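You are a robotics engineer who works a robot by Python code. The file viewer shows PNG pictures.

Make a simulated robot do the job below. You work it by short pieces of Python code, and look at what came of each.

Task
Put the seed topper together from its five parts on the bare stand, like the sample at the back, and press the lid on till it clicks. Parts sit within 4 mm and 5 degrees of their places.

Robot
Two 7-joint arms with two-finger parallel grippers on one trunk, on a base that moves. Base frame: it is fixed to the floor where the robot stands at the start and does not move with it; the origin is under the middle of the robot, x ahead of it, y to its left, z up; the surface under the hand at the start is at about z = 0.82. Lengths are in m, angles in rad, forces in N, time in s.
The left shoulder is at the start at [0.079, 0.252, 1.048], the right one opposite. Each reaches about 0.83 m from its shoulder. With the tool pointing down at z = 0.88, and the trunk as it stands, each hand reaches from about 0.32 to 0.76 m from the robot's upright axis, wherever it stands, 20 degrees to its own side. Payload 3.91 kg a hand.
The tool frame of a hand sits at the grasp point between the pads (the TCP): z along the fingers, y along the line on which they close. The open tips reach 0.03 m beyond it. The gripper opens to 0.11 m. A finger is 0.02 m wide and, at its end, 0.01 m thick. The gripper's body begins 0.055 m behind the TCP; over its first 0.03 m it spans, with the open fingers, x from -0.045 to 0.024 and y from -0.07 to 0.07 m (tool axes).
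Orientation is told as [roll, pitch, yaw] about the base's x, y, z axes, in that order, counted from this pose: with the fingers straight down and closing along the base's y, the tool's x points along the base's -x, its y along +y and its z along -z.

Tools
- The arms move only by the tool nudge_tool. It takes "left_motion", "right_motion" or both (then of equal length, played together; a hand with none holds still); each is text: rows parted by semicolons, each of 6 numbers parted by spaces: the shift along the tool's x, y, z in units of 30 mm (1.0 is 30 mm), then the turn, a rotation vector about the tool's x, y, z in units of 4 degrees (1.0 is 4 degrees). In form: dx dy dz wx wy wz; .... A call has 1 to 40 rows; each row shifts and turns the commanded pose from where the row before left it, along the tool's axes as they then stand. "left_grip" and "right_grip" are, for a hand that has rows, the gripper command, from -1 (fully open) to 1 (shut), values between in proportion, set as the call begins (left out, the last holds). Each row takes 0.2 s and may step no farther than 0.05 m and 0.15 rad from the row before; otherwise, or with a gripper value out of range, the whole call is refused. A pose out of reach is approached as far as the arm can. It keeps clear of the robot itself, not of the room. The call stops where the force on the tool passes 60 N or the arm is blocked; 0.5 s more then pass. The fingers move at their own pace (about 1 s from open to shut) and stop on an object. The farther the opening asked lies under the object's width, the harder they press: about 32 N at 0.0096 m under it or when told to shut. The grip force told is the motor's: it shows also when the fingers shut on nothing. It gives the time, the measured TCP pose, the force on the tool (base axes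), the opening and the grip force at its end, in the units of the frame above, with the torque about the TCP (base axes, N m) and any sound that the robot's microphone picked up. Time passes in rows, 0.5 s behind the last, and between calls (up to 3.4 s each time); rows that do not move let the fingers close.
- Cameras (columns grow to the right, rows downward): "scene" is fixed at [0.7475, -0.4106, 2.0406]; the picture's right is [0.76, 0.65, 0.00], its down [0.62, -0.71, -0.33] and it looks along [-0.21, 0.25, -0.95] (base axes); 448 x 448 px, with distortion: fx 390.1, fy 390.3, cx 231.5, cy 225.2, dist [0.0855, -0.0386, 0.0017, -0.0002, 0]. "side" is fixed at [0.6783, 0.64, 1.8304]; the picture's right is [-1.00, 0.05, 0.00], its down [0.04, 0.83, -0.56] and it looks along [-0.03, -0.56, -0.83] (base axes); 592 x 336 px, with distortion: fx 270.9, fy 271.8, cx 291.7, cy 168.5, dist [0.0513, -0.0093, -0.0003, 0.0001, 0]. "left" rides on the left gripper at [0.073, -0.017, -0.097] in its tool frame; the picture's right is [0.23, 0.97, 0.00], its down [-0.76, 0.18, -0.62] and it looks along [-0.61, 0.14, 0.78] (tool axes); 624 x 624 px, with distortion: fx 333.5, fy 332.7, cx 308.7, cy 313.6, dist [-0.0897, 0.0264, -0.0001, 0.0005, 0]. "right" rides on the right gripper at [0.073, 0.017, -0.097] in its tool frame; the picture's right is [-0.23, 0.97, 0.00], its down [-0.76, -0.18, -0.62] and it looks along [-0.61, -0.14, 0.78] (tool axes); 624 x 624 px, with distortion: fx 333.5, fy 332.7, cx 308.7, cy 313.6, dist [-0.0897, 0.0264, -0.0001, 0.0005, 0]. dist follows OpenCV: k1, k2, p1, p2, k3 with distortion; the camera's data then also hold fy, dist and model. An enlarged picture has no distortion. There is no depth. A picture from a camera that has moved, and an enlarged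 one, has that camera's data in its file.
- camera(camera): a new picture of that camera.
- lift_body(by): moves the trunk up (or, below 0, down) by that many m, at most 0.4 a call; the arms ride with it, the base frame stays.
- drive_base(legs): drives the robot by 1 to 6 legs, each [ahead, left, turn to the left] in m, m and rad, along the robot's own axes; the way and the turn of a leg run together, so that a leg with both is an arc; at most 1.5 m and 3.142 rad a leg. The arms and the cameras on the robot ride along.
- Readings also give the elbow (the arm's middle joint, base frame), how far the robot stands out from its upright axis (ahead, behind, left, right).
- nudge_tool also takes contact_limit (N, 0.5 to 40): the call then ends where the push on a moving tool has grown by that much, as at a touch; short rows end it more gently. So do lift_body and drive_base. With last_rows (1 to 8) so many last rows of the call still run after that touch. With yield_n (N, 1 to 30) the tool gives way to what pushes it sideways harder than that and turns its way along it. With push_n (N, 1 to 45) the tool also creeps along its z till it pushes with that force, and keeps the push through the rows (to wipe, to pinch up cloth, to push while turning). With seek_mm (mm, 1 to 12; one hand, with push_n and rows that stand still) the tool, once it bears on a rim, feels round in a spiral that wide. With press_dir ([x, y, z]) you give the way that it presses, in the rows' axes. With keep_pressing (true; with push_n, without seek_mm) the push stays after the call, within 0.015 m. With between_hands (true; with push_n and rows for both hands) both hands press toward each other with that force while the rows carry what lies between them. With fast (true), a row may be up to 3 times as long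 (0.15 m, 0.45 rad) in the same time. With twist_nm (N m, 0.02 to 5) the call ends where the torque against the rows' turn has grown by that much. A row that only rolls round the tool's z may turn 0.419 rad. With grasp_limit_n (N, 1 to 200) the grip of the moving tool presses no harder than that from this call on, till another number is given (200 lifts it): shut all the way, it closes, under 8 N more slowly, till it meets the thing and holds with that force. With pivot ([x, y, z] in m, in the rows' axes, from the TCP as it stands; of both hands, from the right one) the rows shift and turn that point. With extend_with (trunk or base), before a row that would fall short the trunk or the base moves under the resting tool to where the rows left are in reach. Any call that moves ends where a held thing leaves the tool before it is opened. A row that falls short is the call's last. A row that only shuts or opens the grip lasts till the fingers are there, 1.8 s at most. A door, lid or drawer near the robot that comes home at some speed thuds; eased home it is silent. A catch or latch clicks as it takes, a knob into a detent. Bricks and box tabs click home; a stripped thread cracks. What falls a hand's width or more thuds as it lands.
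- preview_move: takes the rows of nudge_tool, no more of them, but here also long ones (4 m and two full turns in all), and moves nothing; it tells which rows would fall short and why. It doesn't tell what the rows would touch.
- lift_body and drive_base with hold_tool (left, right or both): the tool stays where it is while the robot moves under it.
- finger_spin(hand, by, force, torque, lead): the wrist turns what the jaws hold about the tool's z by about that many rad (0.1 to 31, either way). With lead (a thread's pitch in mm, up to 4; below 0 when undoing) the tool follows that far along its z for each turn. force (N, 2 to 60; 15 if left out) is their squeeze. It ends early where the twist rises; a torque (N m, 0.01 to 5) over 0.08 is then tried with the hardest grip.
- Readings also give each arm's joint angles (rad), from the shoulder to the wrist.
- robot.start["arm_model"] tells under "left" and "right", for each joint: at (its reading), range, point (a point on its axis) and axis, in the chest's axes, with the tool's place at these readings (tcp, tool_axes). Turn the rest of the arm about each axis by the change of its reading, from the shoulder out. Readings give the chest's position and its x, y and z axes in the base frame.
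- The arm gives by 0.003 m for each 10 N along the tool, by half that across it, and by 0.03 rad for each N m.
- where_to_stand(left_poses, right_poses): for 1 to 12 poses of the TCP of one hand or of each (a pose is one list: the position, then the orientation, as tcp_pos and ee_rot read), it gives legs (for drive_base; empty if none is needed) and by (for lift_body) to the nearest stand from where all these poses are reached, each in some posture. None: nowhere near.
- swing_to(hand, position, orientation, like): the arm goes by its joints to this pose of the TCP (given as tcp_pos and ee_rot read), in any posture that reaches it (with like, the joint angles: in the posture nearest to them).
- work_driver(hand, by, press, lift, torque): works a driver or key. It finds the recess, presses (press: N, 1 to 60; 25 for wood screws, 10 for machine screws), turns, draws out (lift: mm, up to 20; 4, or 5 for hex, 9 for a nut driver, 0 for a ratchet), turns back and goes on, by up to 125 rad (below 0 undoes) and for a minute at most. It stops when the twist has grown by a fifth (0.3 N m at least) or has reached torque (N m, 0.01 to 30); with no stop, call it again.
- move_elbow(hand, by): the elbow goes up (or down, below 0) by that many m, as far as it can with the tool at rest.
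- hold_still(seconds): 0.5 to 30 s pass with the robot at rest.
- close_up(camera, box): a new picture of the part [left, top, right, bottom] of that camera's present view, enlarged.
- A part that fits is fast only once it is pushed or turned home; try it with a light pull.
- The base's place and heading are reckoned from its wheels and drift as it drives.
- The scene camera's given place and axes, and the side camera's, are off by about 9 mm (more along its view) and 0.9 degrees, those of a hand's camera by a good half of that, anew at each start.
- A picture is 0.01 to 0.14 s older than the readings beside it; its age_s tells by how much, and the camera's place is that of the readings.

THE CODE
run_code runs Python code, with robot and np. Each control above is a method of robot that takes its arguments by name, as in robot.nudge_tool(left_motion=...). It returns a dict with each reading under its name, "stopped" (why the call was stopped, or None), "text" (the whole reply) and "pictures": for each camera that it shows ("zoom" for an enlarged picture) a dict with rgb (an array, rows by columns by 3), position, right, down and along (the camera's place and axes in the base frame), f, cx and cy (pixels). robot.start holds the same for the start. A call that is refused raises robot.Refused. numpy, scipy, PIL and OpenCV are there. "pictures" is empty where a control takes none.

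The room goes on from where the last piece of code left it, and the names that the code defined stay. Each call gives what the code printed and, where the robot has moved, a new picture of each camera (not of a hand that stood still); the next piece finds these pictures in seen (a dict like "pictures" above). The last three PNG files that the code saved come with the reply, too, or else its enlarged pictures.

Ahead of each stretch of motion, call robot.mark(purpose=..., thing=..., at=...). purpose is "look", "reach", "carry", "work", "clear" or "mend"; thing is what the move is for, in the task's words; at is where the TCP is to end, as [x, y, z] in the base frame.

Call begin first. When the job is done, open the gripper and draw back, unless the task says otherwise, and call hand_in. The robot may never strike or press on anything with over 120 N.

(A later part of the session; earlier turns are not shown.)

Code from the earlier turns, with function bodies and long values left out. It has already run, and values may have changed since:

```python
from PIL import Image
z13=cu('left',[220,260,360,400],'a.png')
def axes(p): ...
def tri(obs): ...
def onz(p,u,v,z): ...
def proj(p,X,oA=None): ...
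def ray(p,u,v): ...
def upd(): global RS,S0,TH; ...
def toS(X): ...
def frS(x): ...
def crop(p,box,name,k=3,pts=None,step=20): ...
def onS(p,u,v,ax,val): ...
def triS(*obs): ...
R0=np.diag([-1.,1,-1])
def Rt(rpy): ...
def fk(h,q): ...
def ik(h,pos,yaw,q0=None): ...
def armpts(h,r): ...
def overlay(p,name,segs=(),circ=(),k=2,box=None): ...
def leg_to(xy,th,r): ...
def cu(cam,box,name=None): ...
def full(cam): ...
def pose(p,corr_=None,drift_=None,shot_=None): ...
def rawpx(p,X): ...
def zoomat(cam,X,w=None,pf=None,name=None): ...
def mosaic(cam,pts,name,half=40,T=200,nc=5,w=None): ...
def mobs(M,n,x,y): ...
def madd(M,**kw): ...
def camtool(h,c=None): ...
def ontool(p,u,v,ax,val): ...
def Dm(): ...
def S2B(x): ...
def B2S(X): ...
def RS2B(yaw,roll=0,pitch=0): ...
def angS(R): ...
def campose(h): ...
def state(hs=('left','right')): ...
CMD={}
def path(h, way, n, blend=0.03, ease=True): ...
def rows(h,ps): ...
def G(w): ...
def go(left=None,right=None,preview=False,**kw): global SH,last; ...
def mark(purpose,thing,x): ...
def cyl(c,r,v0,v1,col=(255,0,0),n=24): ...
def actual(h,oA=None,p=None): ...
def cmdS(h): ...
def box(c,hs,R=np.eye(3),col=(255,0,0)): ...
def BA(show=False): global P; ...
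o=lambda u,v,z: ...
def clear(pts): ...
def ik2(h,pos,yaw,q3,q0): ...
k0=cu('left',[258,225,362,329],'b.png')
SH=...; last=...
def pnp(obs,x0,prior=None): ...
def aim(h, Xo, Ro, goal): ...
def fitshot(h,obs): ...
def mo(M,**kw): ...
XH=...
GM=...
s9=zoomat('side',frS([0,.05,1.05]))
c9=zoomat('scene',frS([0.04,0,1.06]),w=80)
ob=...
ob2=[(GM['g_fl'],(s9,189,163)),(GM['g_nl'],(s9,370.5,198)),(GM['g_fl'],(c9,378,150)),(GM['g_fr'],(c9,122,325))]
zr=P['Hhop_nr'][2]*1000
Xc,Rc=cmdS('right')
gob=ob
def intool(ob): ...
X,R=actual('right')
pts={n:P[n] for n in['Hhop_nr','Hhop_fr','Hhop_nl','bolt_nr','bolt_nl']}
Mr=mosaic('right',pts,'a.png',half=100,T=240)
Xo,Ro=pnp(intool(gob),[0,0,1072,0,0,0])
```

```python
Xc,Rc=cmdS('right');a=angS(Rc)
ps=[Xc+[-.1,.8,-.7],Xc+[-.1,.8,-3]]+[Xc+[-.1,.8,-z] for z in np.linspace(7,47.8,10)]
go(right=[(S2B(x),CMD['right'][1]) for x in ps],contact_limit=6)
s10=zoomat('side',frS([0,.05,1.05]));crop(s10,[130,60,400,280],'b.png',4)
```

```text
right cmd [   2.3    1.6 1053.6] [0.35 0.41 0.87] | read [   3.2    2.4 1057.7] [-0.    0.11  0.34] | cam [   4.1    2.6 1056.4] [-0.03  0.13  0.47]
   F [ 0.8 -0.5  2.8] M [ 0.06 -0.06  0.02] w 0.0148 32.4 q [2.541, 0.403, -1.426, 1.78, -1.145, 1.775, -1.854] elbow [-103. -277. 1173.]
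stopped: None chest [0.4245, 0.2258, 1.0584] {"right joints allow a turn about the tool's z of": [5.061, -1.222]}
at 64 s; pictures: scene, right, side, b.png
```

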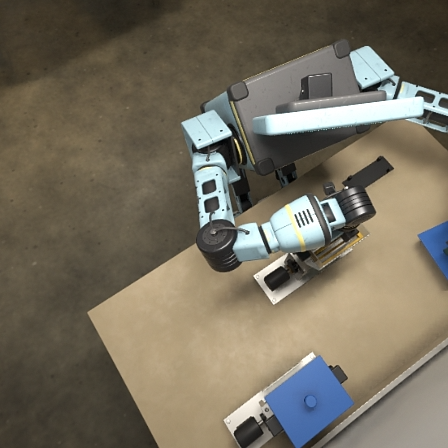

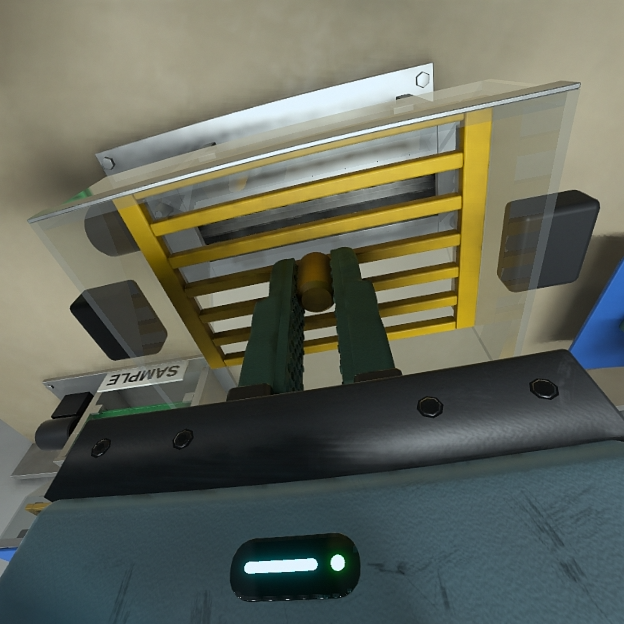

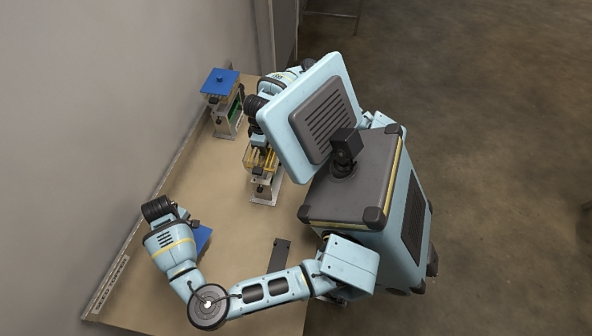

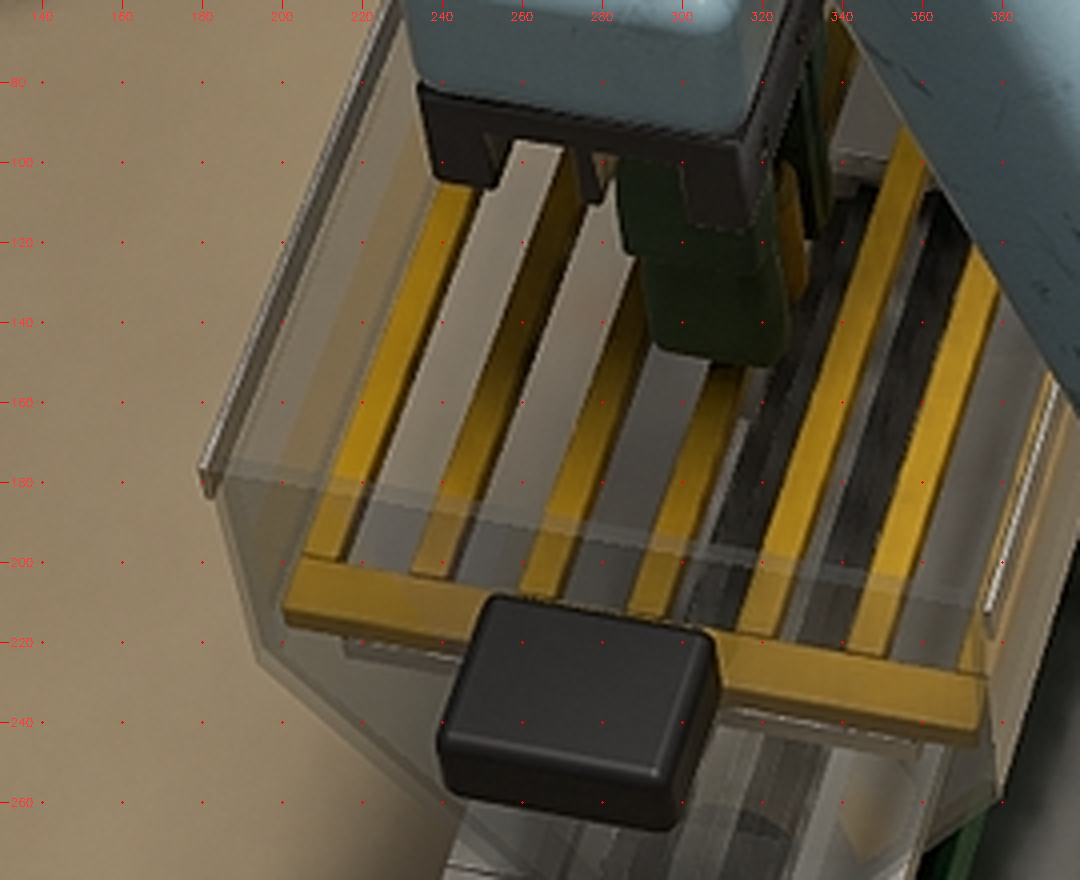

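```python
pr=path('right',[((2.3,1.6,1118),.8),((-20,-300,1110),0)],22,blend=.02)
pl=path('left',[((165,280,1115),25),((0.5,40,1130),90),((0.5,0.7,1126),90),((0.5,0.7,1112),90)],22,blend=.03)
print([round(float(np.linalg.norm(a[0]-b[0])),3) for a,b in zip(pl,pr)])
print(np.array([B2S(a[0]) for a in pl]).round(0)[8:].tolist())
t=robot.preview_move(left_motion=rows('left',pl),right_motion=rows('right',pr))['text'];print(t)
if 'every row' in t:
    mark('clear','yellow grid',(2.3,1.6,1054))
    go(right=[CMD['right']],right_grip=G(40))
    mark('carry','lid (left hand); right hand draws back',(0.5,0.7,1100))
    if last['right_width']>.03: go(pl,pr)
```

```text
[0.411, 0.405, 0.396, 0.384, 0.375, 0.373, 0.376, 0.381, 0.38, 0.371, 0.362, 0.354, 0.347, 0.339, 0.333, 0.326, 0.321, 0.316, 0.309, 0.302, 0.297, 0.301]
[[156.0, 266.0, 1115.0], [140.0, 244.0, 1117.0], [124.0, 221.0, 1119.0], [109.0, 198.0, 1120.0], [93.0, 175.0, 1122.0], [77.0, 152.0, 1123.0], [62.0, 129.0, 1124.0], [46.0, 106.0, 1126.0], [30.0, 83.0, 1127.0], [15.0, 61.0, 1129.0], [4.0, 36.0, 1129.0], [0.0, 15.0, 1125.0], [0.0, 1.0, 1121.0], [0.0, 1.0, 1112.0]]
every row is in reach
right cmd [   2.3    1.6 1053.6] [0.35 0.41 0.87] | read [   3.2    2.4 1057.6] [-0.    0.11  0.34] | cam [   4.1    2.6 1056.3] [-0.03  0.14  0.46]
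   F [-0.6  0.3  0. ] M [0.01 0.   0.01] w 0.0396 0.1 q [2.541, 0.403, -1.424, 1.78, -1.145, 1.777, -1.854] elbow [-103. -277. 1173.]
stopped: None chest [0.4245, 0.2258, 1.0584] {'left_mean force': [-0.17, 0.12, -0.76], 'right_mean force': [-0.22, -0.04, 0.16], "right joints allow a turn about the tool's z of": [5.061, -1.222]}
left cmd [   0.5    0.7 1112. ] [-0.  0. 90.] | read [  -3.     2.4 1113.8] [-0.23 -0.46 89.83] | cam [  -4.1    3.5 1115.1] [-0.29 -0.39 90.  ]
   F [ 0.1  0.4 -0.3] M [-0.    0.01  0.03] w 0.0248 31.7 q [2.808, 0.023, -1.599, 1.368, -0.929, 1.681, -0.045] elbow [ -44.  302. 1253.]
right cmd [ -20. -300. 1110.] [-0.  0.  0.] | read [ -23.1 -300.5 1114.3] [-0.4  -0.05 -0.52] | cam [ -22.2 -300.9 1112.6] [-0.31 -0.12 -0.47]
   F [-0.5  0.8 -0.6] M [ 0.   -0.01  0.02] w 0.0396 0.0 q [2.794, 1.054, -1.634, 1.703, -1.171, 2.016, -2.555] elbow [-267. -425. 1159.]
stopped: None chest [0.4244, 0.2259, 1.0583] {"left joints allow a turn about the tool's z of": [2.967, -3.142], "right joints allow a turn about the tool's z of": [5.585, -0.349]}
at 70 s; pictures: scene, right, left, side
```

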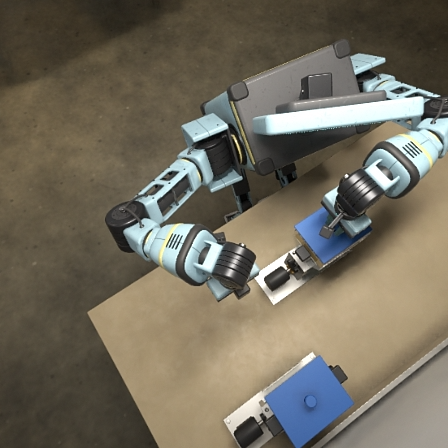

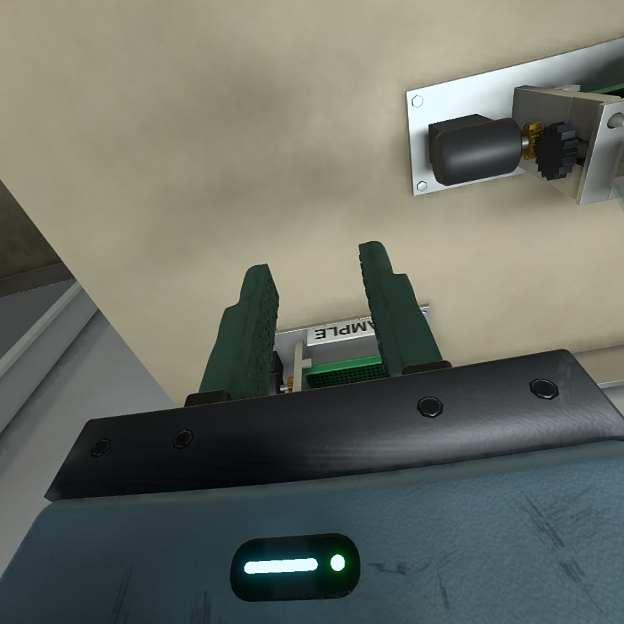

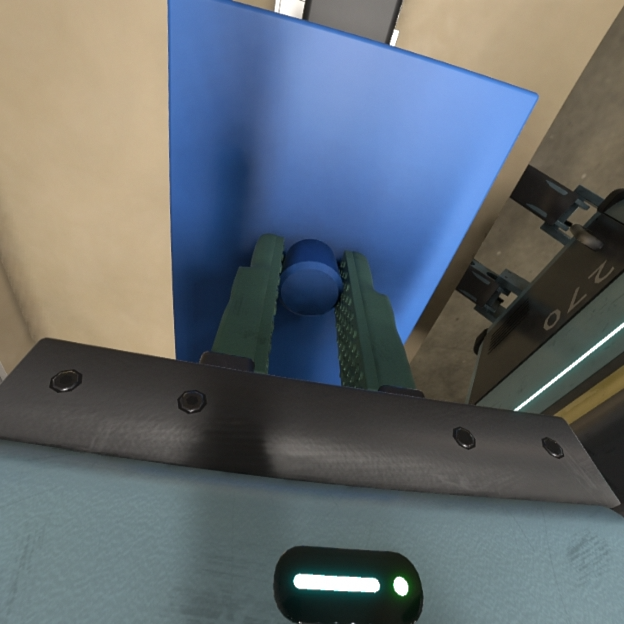

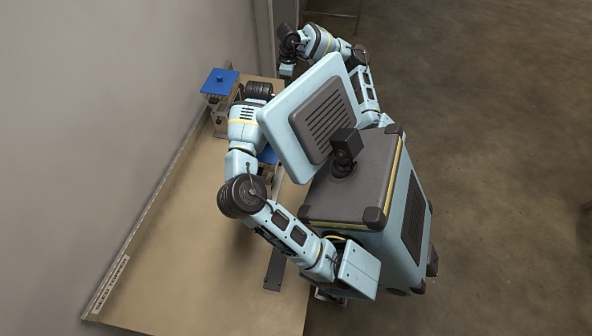

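```python
X,R=actual('left');print(X,angS(R))
LM={'l_nr':np.array([-60.9,-80.9,0]),'l_nl':np.array([-60.9,80.9,0]),'l_fl':np.array([60.9,80.9,0]),'l_fr':np.array([60.9,-80.9,0]),'l_k':np.array([0,0,24.3])}
c11=zoomat('scene',frS([0,0,1.06]),w=90);crop(c11,[0,0,448,448],'a.png',2)
s11=zoomat('side',frS([0,.05,1.05]));crop(s11,[250,80,450,290],'b.png',4)
l11=cu('left',[260,0,420,160]);l12=cu('left',[470,50,574,154])
Image.fromarray(np.hstack([l11['rgb'][:400],l12['rgb'][:400]])).save('c.png')
```

```text
[  -4.1286    3.486  1115.1163] [-0.29 -0.39 90.  ]
at 70 s; pictures: a.png, b.png, c.png
```

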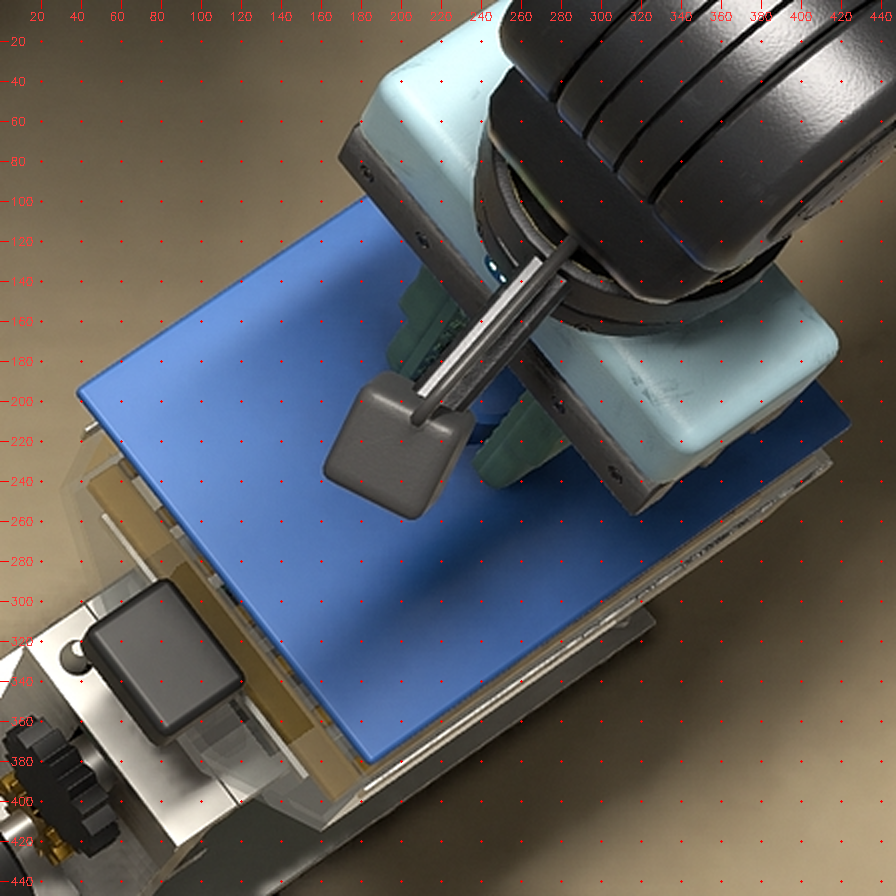

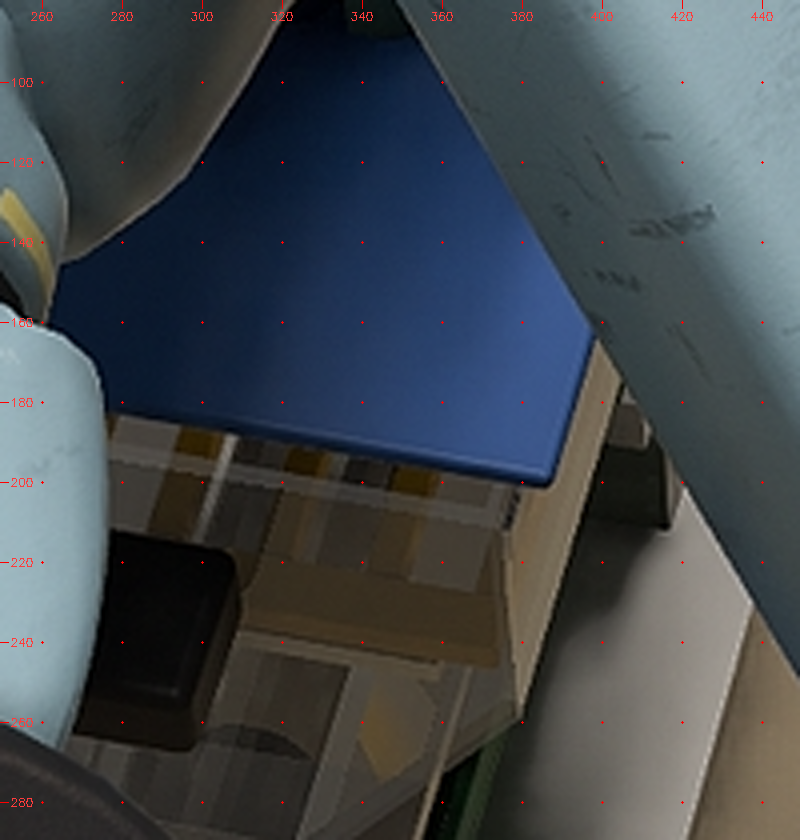

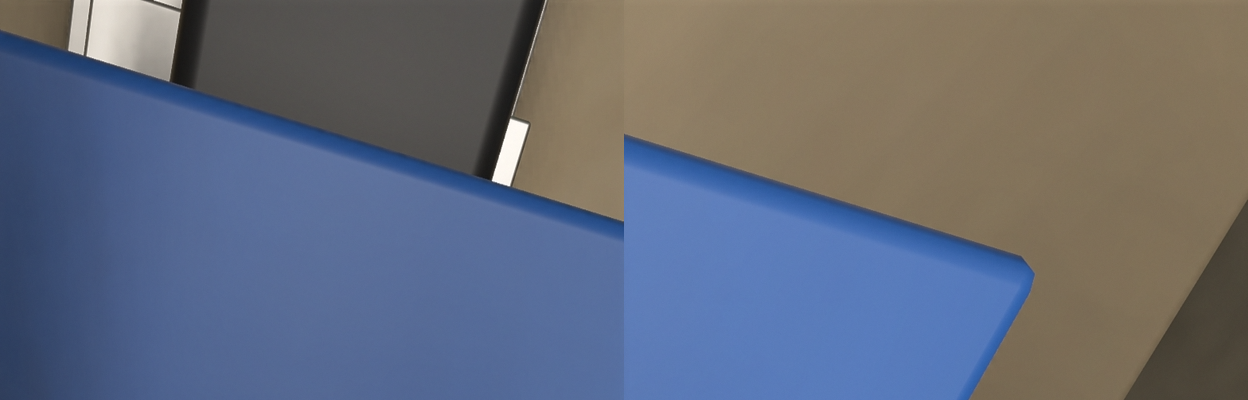

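```python
Xo,Ro=pnp([(LM['l_nr'],(c11,37.5,195.5)),(LM['l_fr'],(c11,184,381)),(LM['l_fl'],(c11,425,210)),(LM['l_nl'],(s11,387.5,197.5))],[-4,3,1081.3,-.6,-.23,0],prior=[20,20,1,.15,.15,2])
zl=.0333
a=[ontool(l12,412,272,2,zl),ontool(l11,20,43,2,zl),ontool(l12,349,395,2,zl),ontool(k0,304,402,2,zl-.0243)];print((np.array(a)*1000).round(1))
zh=(1114.7-1040)/1000
print('handle edges',(np.array([ontool(l11,170,80,2,zh),ontool(l11,182,0,2,zh),ontool(l11,492,180,2,zh),ontool(l11,547,0,2,zh)])*1000).round(1))
print(aim('left',Xo,Ro,(XH[0],XH[1],1077)))
zb=cu('right',[500,70,624,220],'a.png')
crop(z13,[300,260,580,420],'b.png',4)
```

```text
pose [  -4.72    0.39 1082.15   -0.56   -0.23    0.43] +- [0.26 0.32 0.57 0.15 0.15 0.16] res [-0.9 -0.9  0.7  1.   0.3  0.7  0.8  0.7]
[[ 80.6  60.9  33.3]
 [ 80.2 -33.5  33.3]
 [ 74.2  61.4  33.3]
 [ -0.2  -0.4   9. ]]
handle edges [[ 83.7 -22.9  74.7]
 [ 89.9 -22.9  74.7]
 [ 83.8  14.1  74.7]
 [ 98.5  14.2  74.7]]
(array([   5.9285,    0.6469, 1106.8788]), np.float64(89.57), np.float64(0.56), np.float64(0.23))
at 70 s; pictures: a.png, b.png
```

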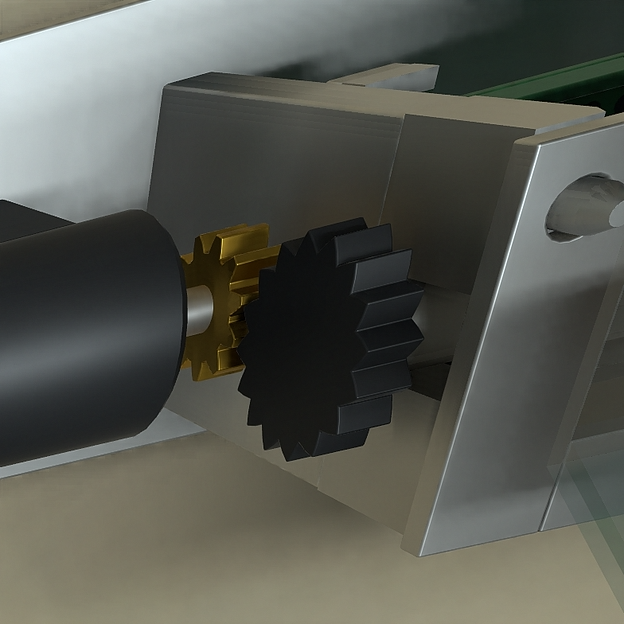

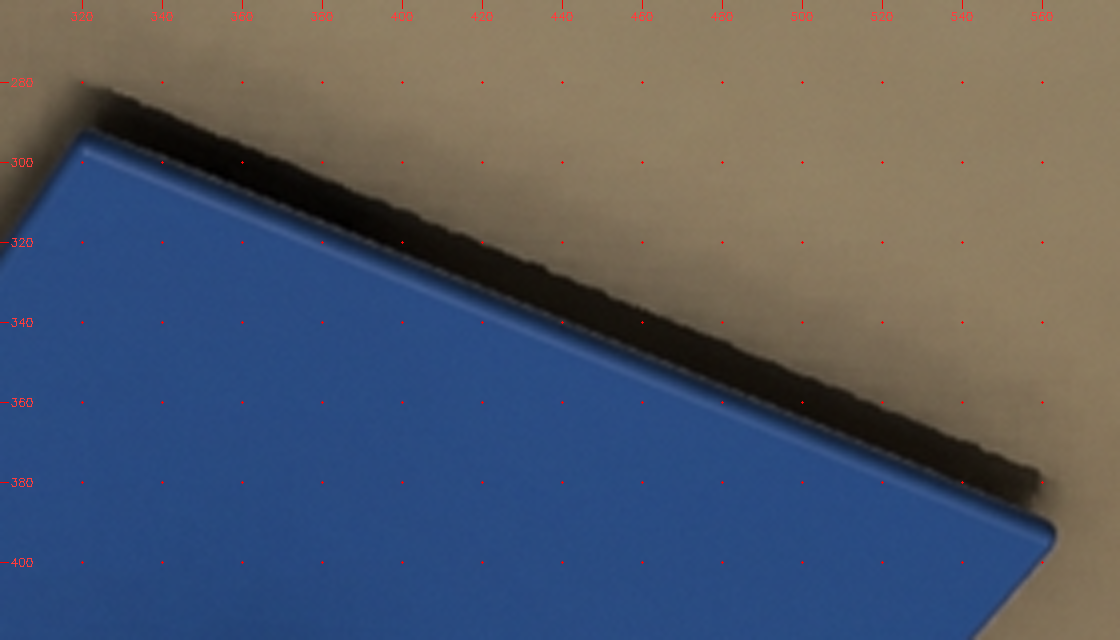

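```python
w=aim('left',Xo,Ro,(XH[0],XH[1],1077))
mark('carry','lid',(5.9,0.6,1097))
go(left=path('left',[(w[0],89.65,w[2],w[3])],4))
pts={n:frS((np.array([XH[0],XH[1],1077])+m)/1000) for n,m in LM.items() if n!='l_k'}
pts.update({n:P[n] for n in['Hhop_fr','Hhop_fl']})
Mc=mosaic('scene',pts,'a.png',half=20,T=200,nc=6);Ms=mosaic('side',{'l_nl':pts['l_nl']},'b.png',half=20,T=200,nc=1)
l11=cu('left',[260,0,420,160]);Image.fromarray(l11['rgb'][:300]).save('c.png')
```

```text
left cmd [   5.9    0.6 1106.9] [ 0.56  0.23 89.65] | read [   1.8    3.9 1108.2] [ 0.06 -0.11 89.89] | cam [   2.1    4.1 1109.7] [ 0.04 -0.05 89.93]
   F [ 0.   0.6 -0.5] M [ 0.02  0.01 -0.01] w 0.0248 31.9 q [2.794, 0.023, -1.607, 1.36, -0.935, 1.682, -0.059] elbow [ -39.  304. 1248.]
stopped: None chest [0.4245, 0.2256, 1.0583] {"left joints allow a turn about the tool's z of": [2.967, -3.142]}
at 71 s; pictures: scene, left, side, a.png, b.png, c.png
```

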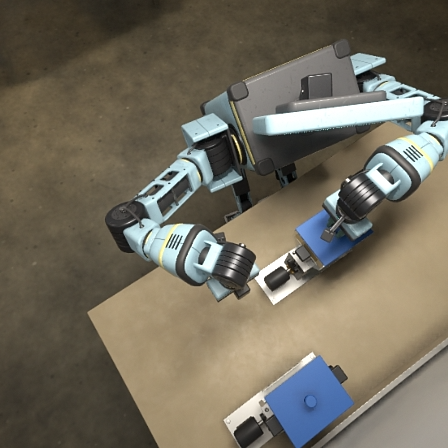

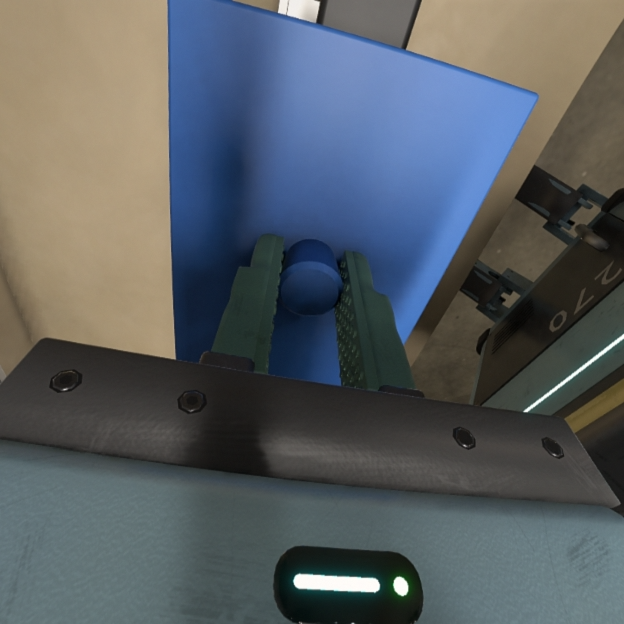

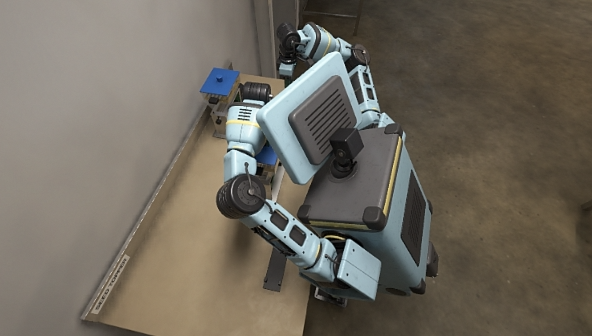

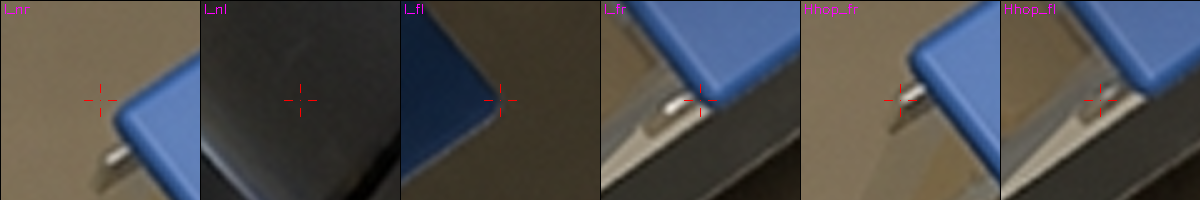

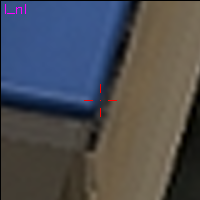

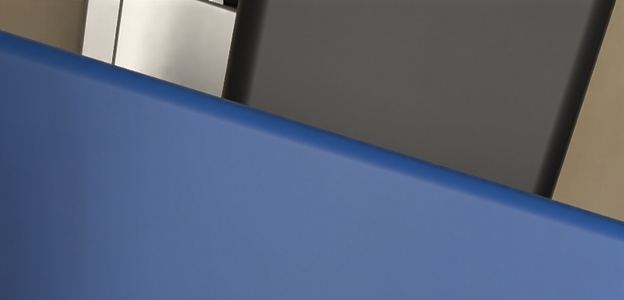

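```python
Xo,Ro=pnp([(LM['l_nr'],mobs(Mc,'l_nr',111,118)),(LM['l_fr'],mobs(Mc,'l_fr',713,109)),(LM['l_fl'],mobs(Mc,'l_fl',503,109)),(LM['l_nl'],mobs(Ms,'l_nl',96,106))],[1,1,1076.5,-.26,.12,0],prior=[20,20,1,.15,.15,2])
zh=(1109.8-1040)/1000
print('handle edges',(np.array([ontool(l11,222,97,2,zh),ontool(l11,238,0,2,zh),ontool(l11,552,197,2,zh),ontool(l11,617,0,2,zh)])*1000).round(1))
```

```text
pose [   1.59    0.94 1075.98   -0.27    0.11    0.28] +- [0.23 0.29 0.56 0.14 0.15 0.14] res [-0.4 -0.6  0.2  0.6  0.2 -0.2 -0.2 -0.1]
handle edges [[ 83.3 -17.1  69.8]
 [ 90.7 -17.2  69.8]
 [ 83.6  20.1  69.8]
 [ 99.3  20.2  69.8]]
at 71 s; pictures: none, as the robot has not moved
```

```python
Xc,Rc=cmdS('left');Rn=RS2B(89.4,.75,.2)
ps=[Xc+[-1.15,-.4,-.7],Xc+[-1.15,-.4,-2]]+[Xc+[-1.15,-.4,-z] for z in np.linspace(4,11,4)]
go(left=[(S2B(x),Rn) for x in ps],contact_limit=8)
print(last['text'])
s12=zoomat('side',frS([0,.05,1.05]));crop(s12,[250,130,450,290],'b.png',4)
```

```text
left cmd [   4.8    0.2 1095.9] [ 0.75  0.2  89.4 ] | read [   1.7    2.4 1099.8] [ 0.28 -0.17 89.49] | cam [   3.2    2.8 1100.4] [ 0.25 -0.26 89.49]
   F [ 1.2 -1.3  6.6] M [ 0.04 -0.09 -0.02] w 0.0248 32.1 q [2.782, 0.021, -1.613, 1.375, -0.946, 1.67, -0.058] elbow [ -38.  303. 1244.]
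stopped: None chest [0.4242, 0.2259, 1.0584] {"left joints allow a turn about the tool's z of": [2.967, -3.142]}
clock: 72.4
left_tcp_pos: [0.7393, 0.022, 1.0998]
left_ee_rot: [-0.003, -0.005, 1.307]
left_wrist_force: [0.8, -1.6, 6.6]
left_moment: [0.01, -0.1, -0.02]
left_width: 0.0248
left_gripper_force: 32.1
left_joint angles: [2.782, 0.021, -1.613, 1.375, -0.946, 1.67, -0.058]
left_elbow: [0.7767, 0.3233, 1.244]
right_tcp_pos: [0.6388, -0.2649, 1.1142]
right_ee_rot: [-0.007, -0.001, -0.264]
right_wrist_force: [-0.5, 0.5, -0.2]
right_moment: [0.01, -0.06, 0.0]
right_width: 0.0396
right_gripper_force: 0.0
right_joint angles: [2.793, 1.054, -1.634, 1.705, -1.171, 2.014, -2.553]
right_elbow: [0.372, -0.324, 1.159]
left joints allow a turn about the tool's z of: [2.967, -3.142]
trunk travel left (down, up): [-0.309, 0.205]
robot x, y, heading: [0.3677, 0.2504, -0.408]
stands out: [0.507, 0.314, 0.31, 0.595]
chest position: [0.4242, 0.2259, 1.0584]
chest axes: [[0.7693, -0.3314, -0.5462], [0.3956, 0.9184, 0.0], [0.5017, -0.2161, 0.8376]]
at 72 s; pictures: scene, left, side, b.png
```

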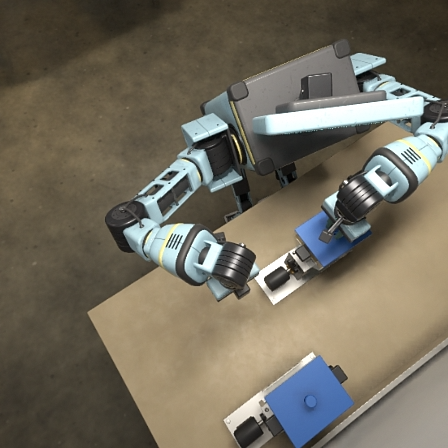

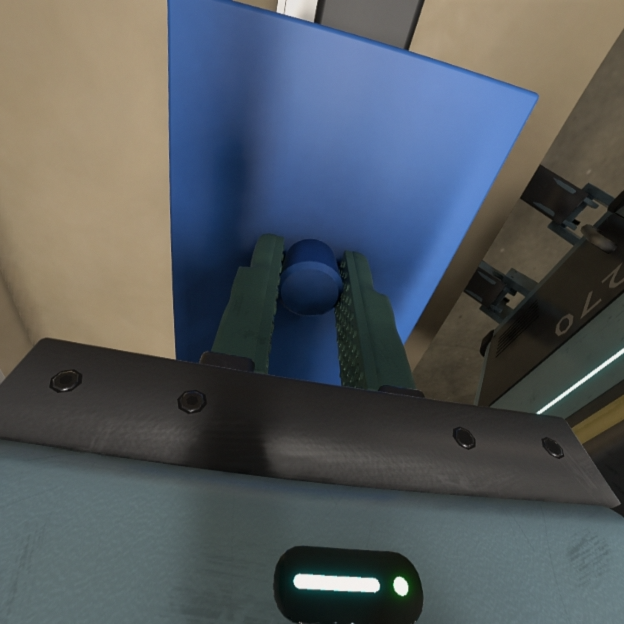

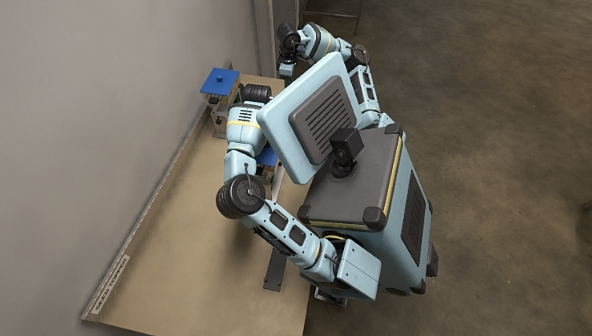

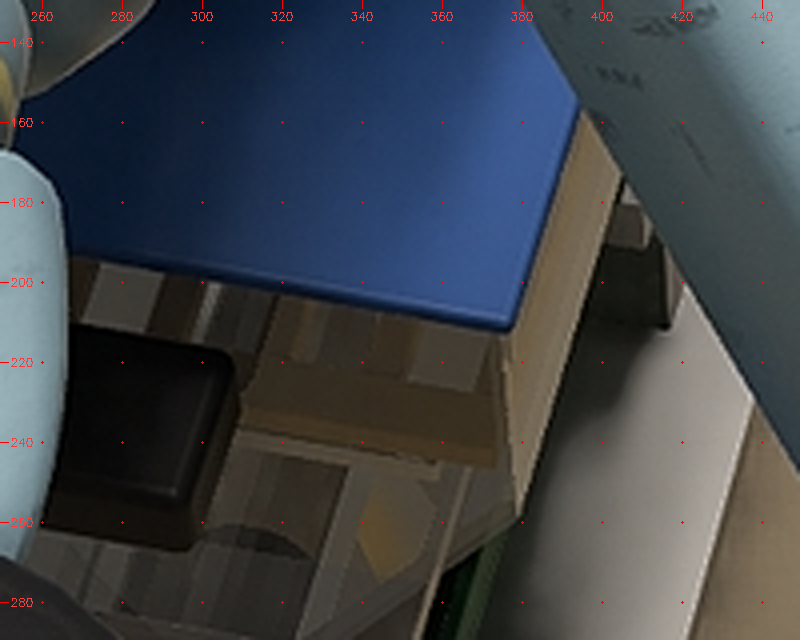

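```python
pts={n:frS((np.array([XH[0],XH[1],1066.7])+m)/1000) for n,m in LM.items() if n!='l_k'}
Mc=mosaic('scene',pts,'a.png',half=20,T=200,nc=4);Ms=mosaic('side',{'l_nl':pts['l_nl']},'b.png',half=20,T=200,nc=1)
```

```text
at 72 s; pictures: a.png, b.png
```

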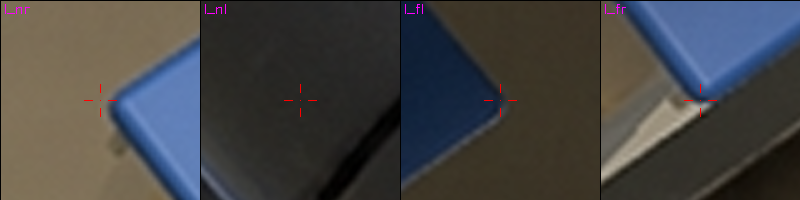

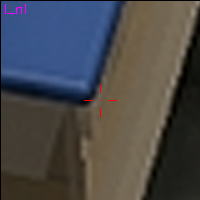

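```python
pnp([(LM['l_nr'],mobs(Mc,'l_nr',107,103)),(LM['l_fr'],mobs(Mc,'l_fr',703,102)),(LM['l_fl'],mobs(Mc,'l_fl',508,110)),(LM['l_nl'],mobs(Ms,'l_nl',92,92))],[1,1,1067,0,0,0],prior=[20,20,3,.3,.3,2])
mark('work','lid',(1,2,1098))
Xc,Rc=cmdS('left')
go(left=[(S2B(Xc+[-min(i+1,3)*.5,0,0]),CMD['left'][1]) for i in range(6)],push_n=25)
print(last['text'])
```

```text
pose [   1.36    0.43 1067.75   -0.03    0.     -0.17] +- [0.24 0.34 0.7  0.26 0.28 0.14] res [-0.3 -0.3  0.   0.6  0.  -0.3 -0.2  0.2]
left cmd [   3.3    0.2 1095.9] [ 0.75  0.2  89.4 ] | read [   1.5    1.8 1099.9] [-0.17 -0.17 89.49] | cam [   2.7    3.1 1100.1] [-0.18 -0.29 89.52]
   F [ 3.5 -2.1 23.4] M [ 0.01  0.03 -0.05] w 0.0248 31.9 q [2.779, 0.026, -1.609, 1.382, -0.951, 1.663, -0.052] elbow [ -35.  307. 1241.]
stopped: None chest [0.4238, 0.2274, 1.0585] {'left_mean force': [3.1, -3.2, 23.27], 'right_mean force': [-0.03, 0.14, 0.08], "left joints allow a turn about the tool's z of": [2.967, -3.142], 'heard': 'snap'}
clock: 73.8
left_tcp_pos: [0.739, 0.0214, 1.0999]
left_ee_rot: [-0.003, 0.003, 1.307]
left_wrist_force: [2.8, -2.9, 23.4]
left_mean force: [3.1, -3.2, 23.27]
left_moment: [0.02, 0.03, -0.05]
left_width: 0.0248
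left_gripper_force: 31.9
left_joint angles: [2.779, 0.026, -1.609, 1.382, -0.951, 1.663, -0.052]
left_elbow: [0.7804, 0.3265, 1.2413]
right_tcp_pos: [0.6379, -0.2647, 1.1126]
right_ee_rot: [-0.007, -0.001, -0.265]
right_wrist_force: [0.3, 0.2, 0.5]
right_mean force: [-0.03, 0.14, 0.08]
right_moment: [0.0, 0.02, 0.01]
right_width: 0.0396
right_gripper_force: 0.1
right_joint angles: [2.793, 1.054, -1.634, 1.705, -1.171, 2.014, -2.553]
right_elbow: [0.372, -0.324, 1.159]
left joints allow a turn about the tool's z of: [2.967, -3.142]
trunk travel left (down, up): [-0.309, 0.205]
robot x, y, heading: [0.3677, 0.2504, -0.408]
stands out: [0.506, 0.315, 0.31, 0.595]
chest position: [0.4238, 0.2274, 1.0585]
chest axes: [[0.7695, -0.3315, -0.546], [0.3956, 0.9184, 0.0], [0.5014, -0.216, 0.8378]]
heard: snap
at 74 s; pictures: scene, side
```

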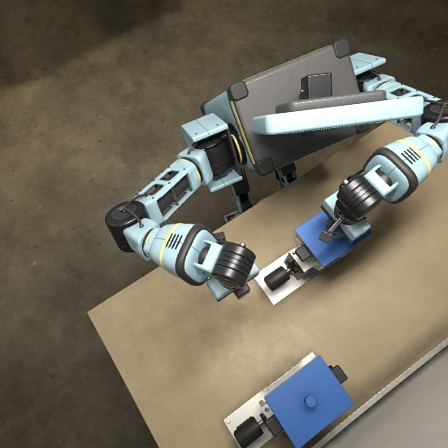

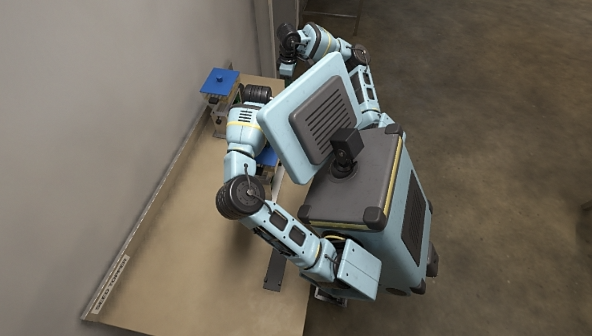

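```python
last=robot.nudge_tool(left_motion='0 0 -0.022 0 0 0; 0 0 -0.022 0 0 0; 0 0 0 0 0 0; 0 0 0 0 0 0; 0 0 0 0 0 0');SH+=1
state(['left'])
```

```text
left cmd [   3.3    0.2 1095.9] [ 0.75  0.2  89.4 ] | read [   1.5    1.8 1099.8] [-0.17 -0.28 89.49] | cam [   2.7    3.1 1100.1] [-0.2  -0.32 89.54]
   F [ 3.5 -2.5 20.4] M [-0.02  0.07 -0.08] w 0.0248 31.8 q [2.779, 0.026, -1.607, 1.384, -0.953, 1.663, -0.051] elbow [ -35.  307. 1241.]
stopped: None chest [0.4238, 0.2274, 1.0585] {'left_mean force': [3.43, -2.98, 20.86], 'right_mean force': [-0.04, 0.3, -0.14], "left joints allow a turn about the tool's z of": [2.967, -3.142]}
at 75 s; pictures: scene, side
```

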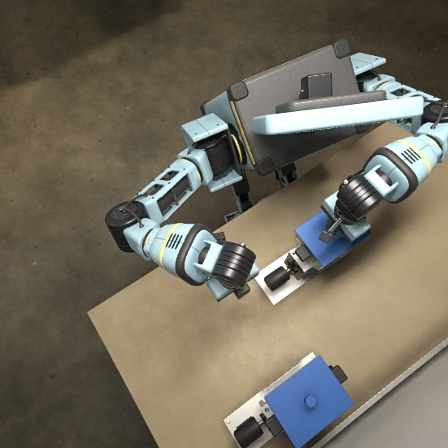

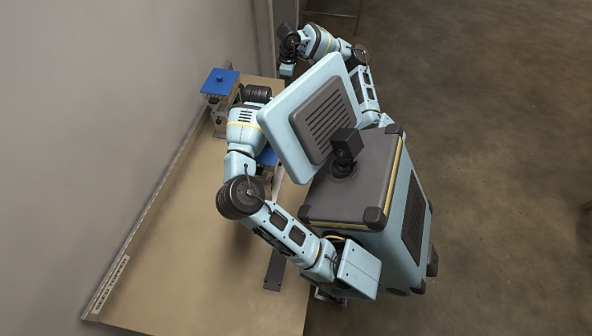

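```python
last=robot.nudge_tool(left_motion='0 0 -0.1 0 0 0; 0 0 -0.1 0 0 0; 0 0 -0.05 0 0 0; 0 0 0 0 0 0; 0 0 0 0 0 0; 0 0 0 0 0 0');SH+=1
state(['left'])
zb2=cu('right',[500,70,624,220],'a.png')
```

```text
left cmd [   3.3    0.2 1095.9] [ 0.75  0.2  89.4 ] | read [   1.5    1.8 1099.8] [ 0.11 -0.23 89.49] | cam [   2.1    1.3 1099.8] [ 0.17 -0.34 89.51]
   F [-0.2 -2.7  2.7] M [-0.06 -0.15  0.01] w 0.0248 31.6 q [2.779, 0.024, -1.607, 1.382, -0.951, 1.669, -0.051] elbow [ -36.  306. 1242.]
stopped: None chest [0.4232, 0.2263, 1.058] {'left_mean force': [0.4, -2.92, 3.94], 'right_mean force': [0.14, -0.38, -0.52], "left joints allow a turn about the tool's z of": [2.967, -3.142]}
at 76 s; pictures: scene, side, a.png
```

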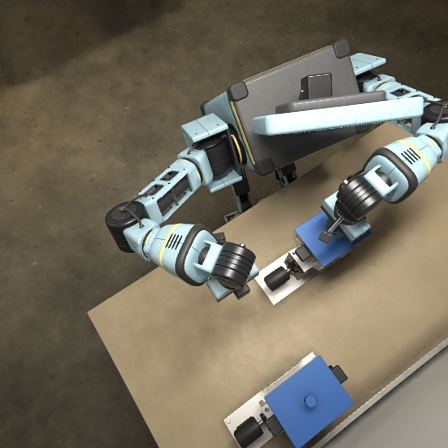

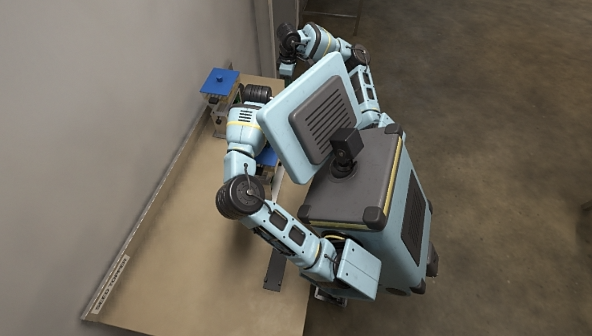

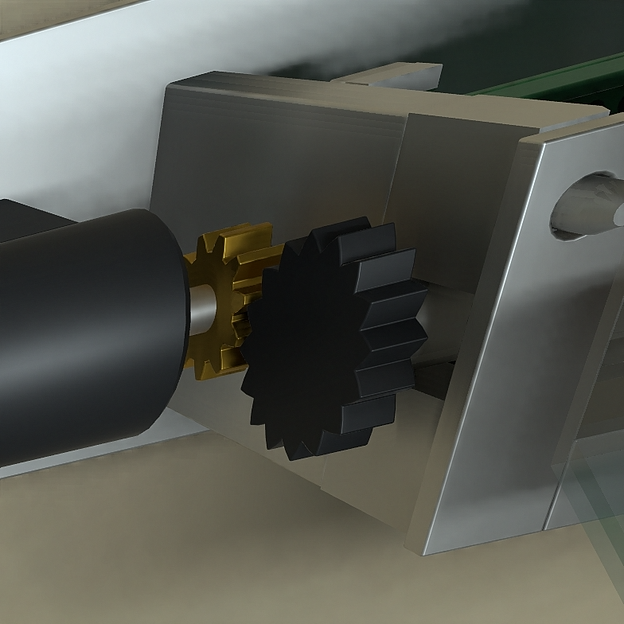

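```python
last=robot.nudge_tool(left_motion='0.012 0 -0.06 0 0 0; 0.012 0 -0.05 0 0 0; 0 0 0 0 0 0; 0 0 0 0 0 0; 0 0 0 0 0 0');SH+=1
state(['left'])
zb3=cu('right',[500,70,624,220],'a.png')
```

```text
left cmd [   3.3    0.2 1095.9] [ 0.75  0.2  89.4 ] | read [   1.9    1.7 1099.9] [ 0.4  -0.12 89.55] | cam [   2.6    2.3 1101. ] [ 0.46 -0.06 89.6 ]
   F [-0.8  0.6 -3.2] M [-0.05 -0.08  0.04] w 0.0248 32.1 q [2.779, 0.021, -1.607, 1.375, -0.951, 1.674, -0.052] elbow [ -38.  303. 1244.]
stopped: None chest [0.4235, 0.2266, 1.058] {'left_mean force': [0.11, 0.09, -2.54], 'right_mean force': [-0.1, 0.12, -0.43], "left joints allow a turn about the tool's z of": [2.967, -3.142]}
at 77 s; pictures: scene, side, a.png
```

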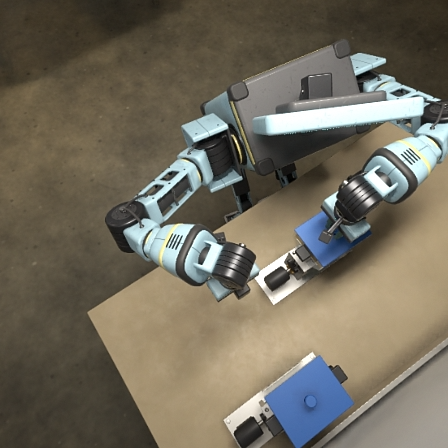

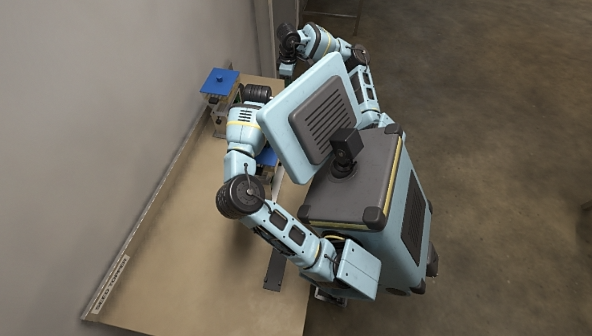

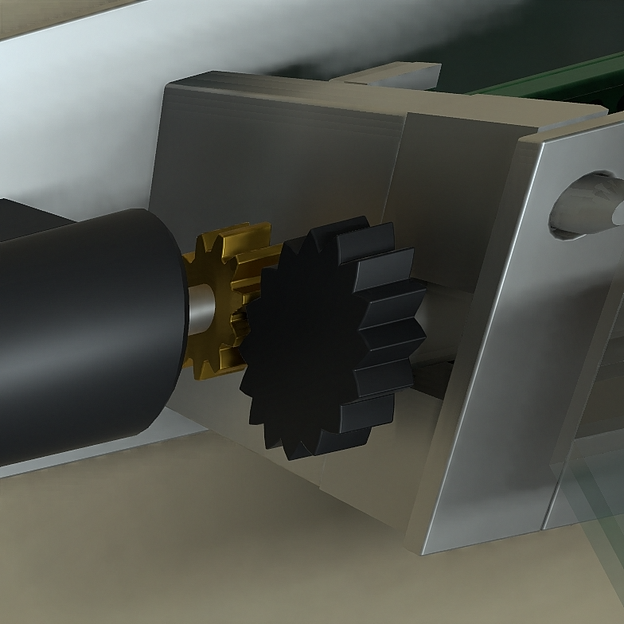

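```python
CMD['left']=(S2B((3.3,-0.5,1099.5)),CMD['left'][1])
pl=path('left',[((3.3,-0.5,1142),89.5),((60,270,1140),75)],14,blend=.015)
t=robot.preview_move(left_motion=rows('left',pl))['text'];print(t)
if 'every row' in t:
    mark('clear','lid',(60,270,1140))
    go(left=[CMD['left']],left_grip=G(60))
    if last['left_width']>.05: go(left=pl)
    sf=zoomat('side',frS([0,.03,.98]),w=130);cf=zoomat('scene',frS([0,-.02,1.0]),w=110)
    sg=box((0.5,0.6,1065),(60.9,80.9,1.7))+box((0.5,0.6,1021.6),(54,74.9,2.7),col=(255,0,255))+cyl(np.array([0,0,927.5]),12,100,114,(0,255,0))+cyl(np.array([0,0,927.5]),22,-110,-100,(0,255,0))+box((0,0,885),(28,80.8,8),col=(255,255,0))+box((0.5,0.6,955.6),(36,98,2.8),col=(0,255,255))
    overlay(sf,'a.png',sg,k=3,box=(150,0,450,335));overlay(cf,'b.png',sg,k=2)
    cu('side',[130,55,400,215],'c.png')
```

```text
every row is in reach
left cmd [   3.3   -0.5 1099.5] [ 0.75  0.2  89.4 ] | read [   1.2    1.4 1100.4] [ 0.4  -0.12 89.55] | cam [   1.2    1.8 1100.9] [ 0.37 -0.09 89.53]
   F [-0.1 -0.7  0.2] M [-0.02  0.   -0.01] w 0.0597 0.0 q [2.779, 0.019, -1.607, 1.375, -0.949, 1.674, -0.051] elbow [ -36.  305. 1243.]
stopped: None chest [0.4234, 0.2266, 1.058] {'left_mean force': [0.49, 0.35, -1.05], 'right_mean force': [0.03, -0.31, 0.37], "left joints allow a turn about the tool's z of": [2.967, -3.142]}
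left cmd [  60.  270. 1140.] [-0. -0. 75.] | read [  56.9  273.2 1139.5] [-0.28 -0.16 74.99] | cam [  56.8  273.5 1140.5] [-0.3  -0.25 74.94]
   F [-0.8 -0.6 -0.1] M [-0.03  0.   -0.01] w 0.0597 0.1 q [2.772, 0.737, -1.527, 1.721, -1.018, 1.93, -0.581] elbow [ -57.  534. 1203.]
stopped: None chest [0.4233, 0.2267, 1.0582] {"left joints allow a turn about the tool's z of": [2.443, -3.665]}
at 81 s; pictures: scene, left, side, a.png, b.png, c.png
```

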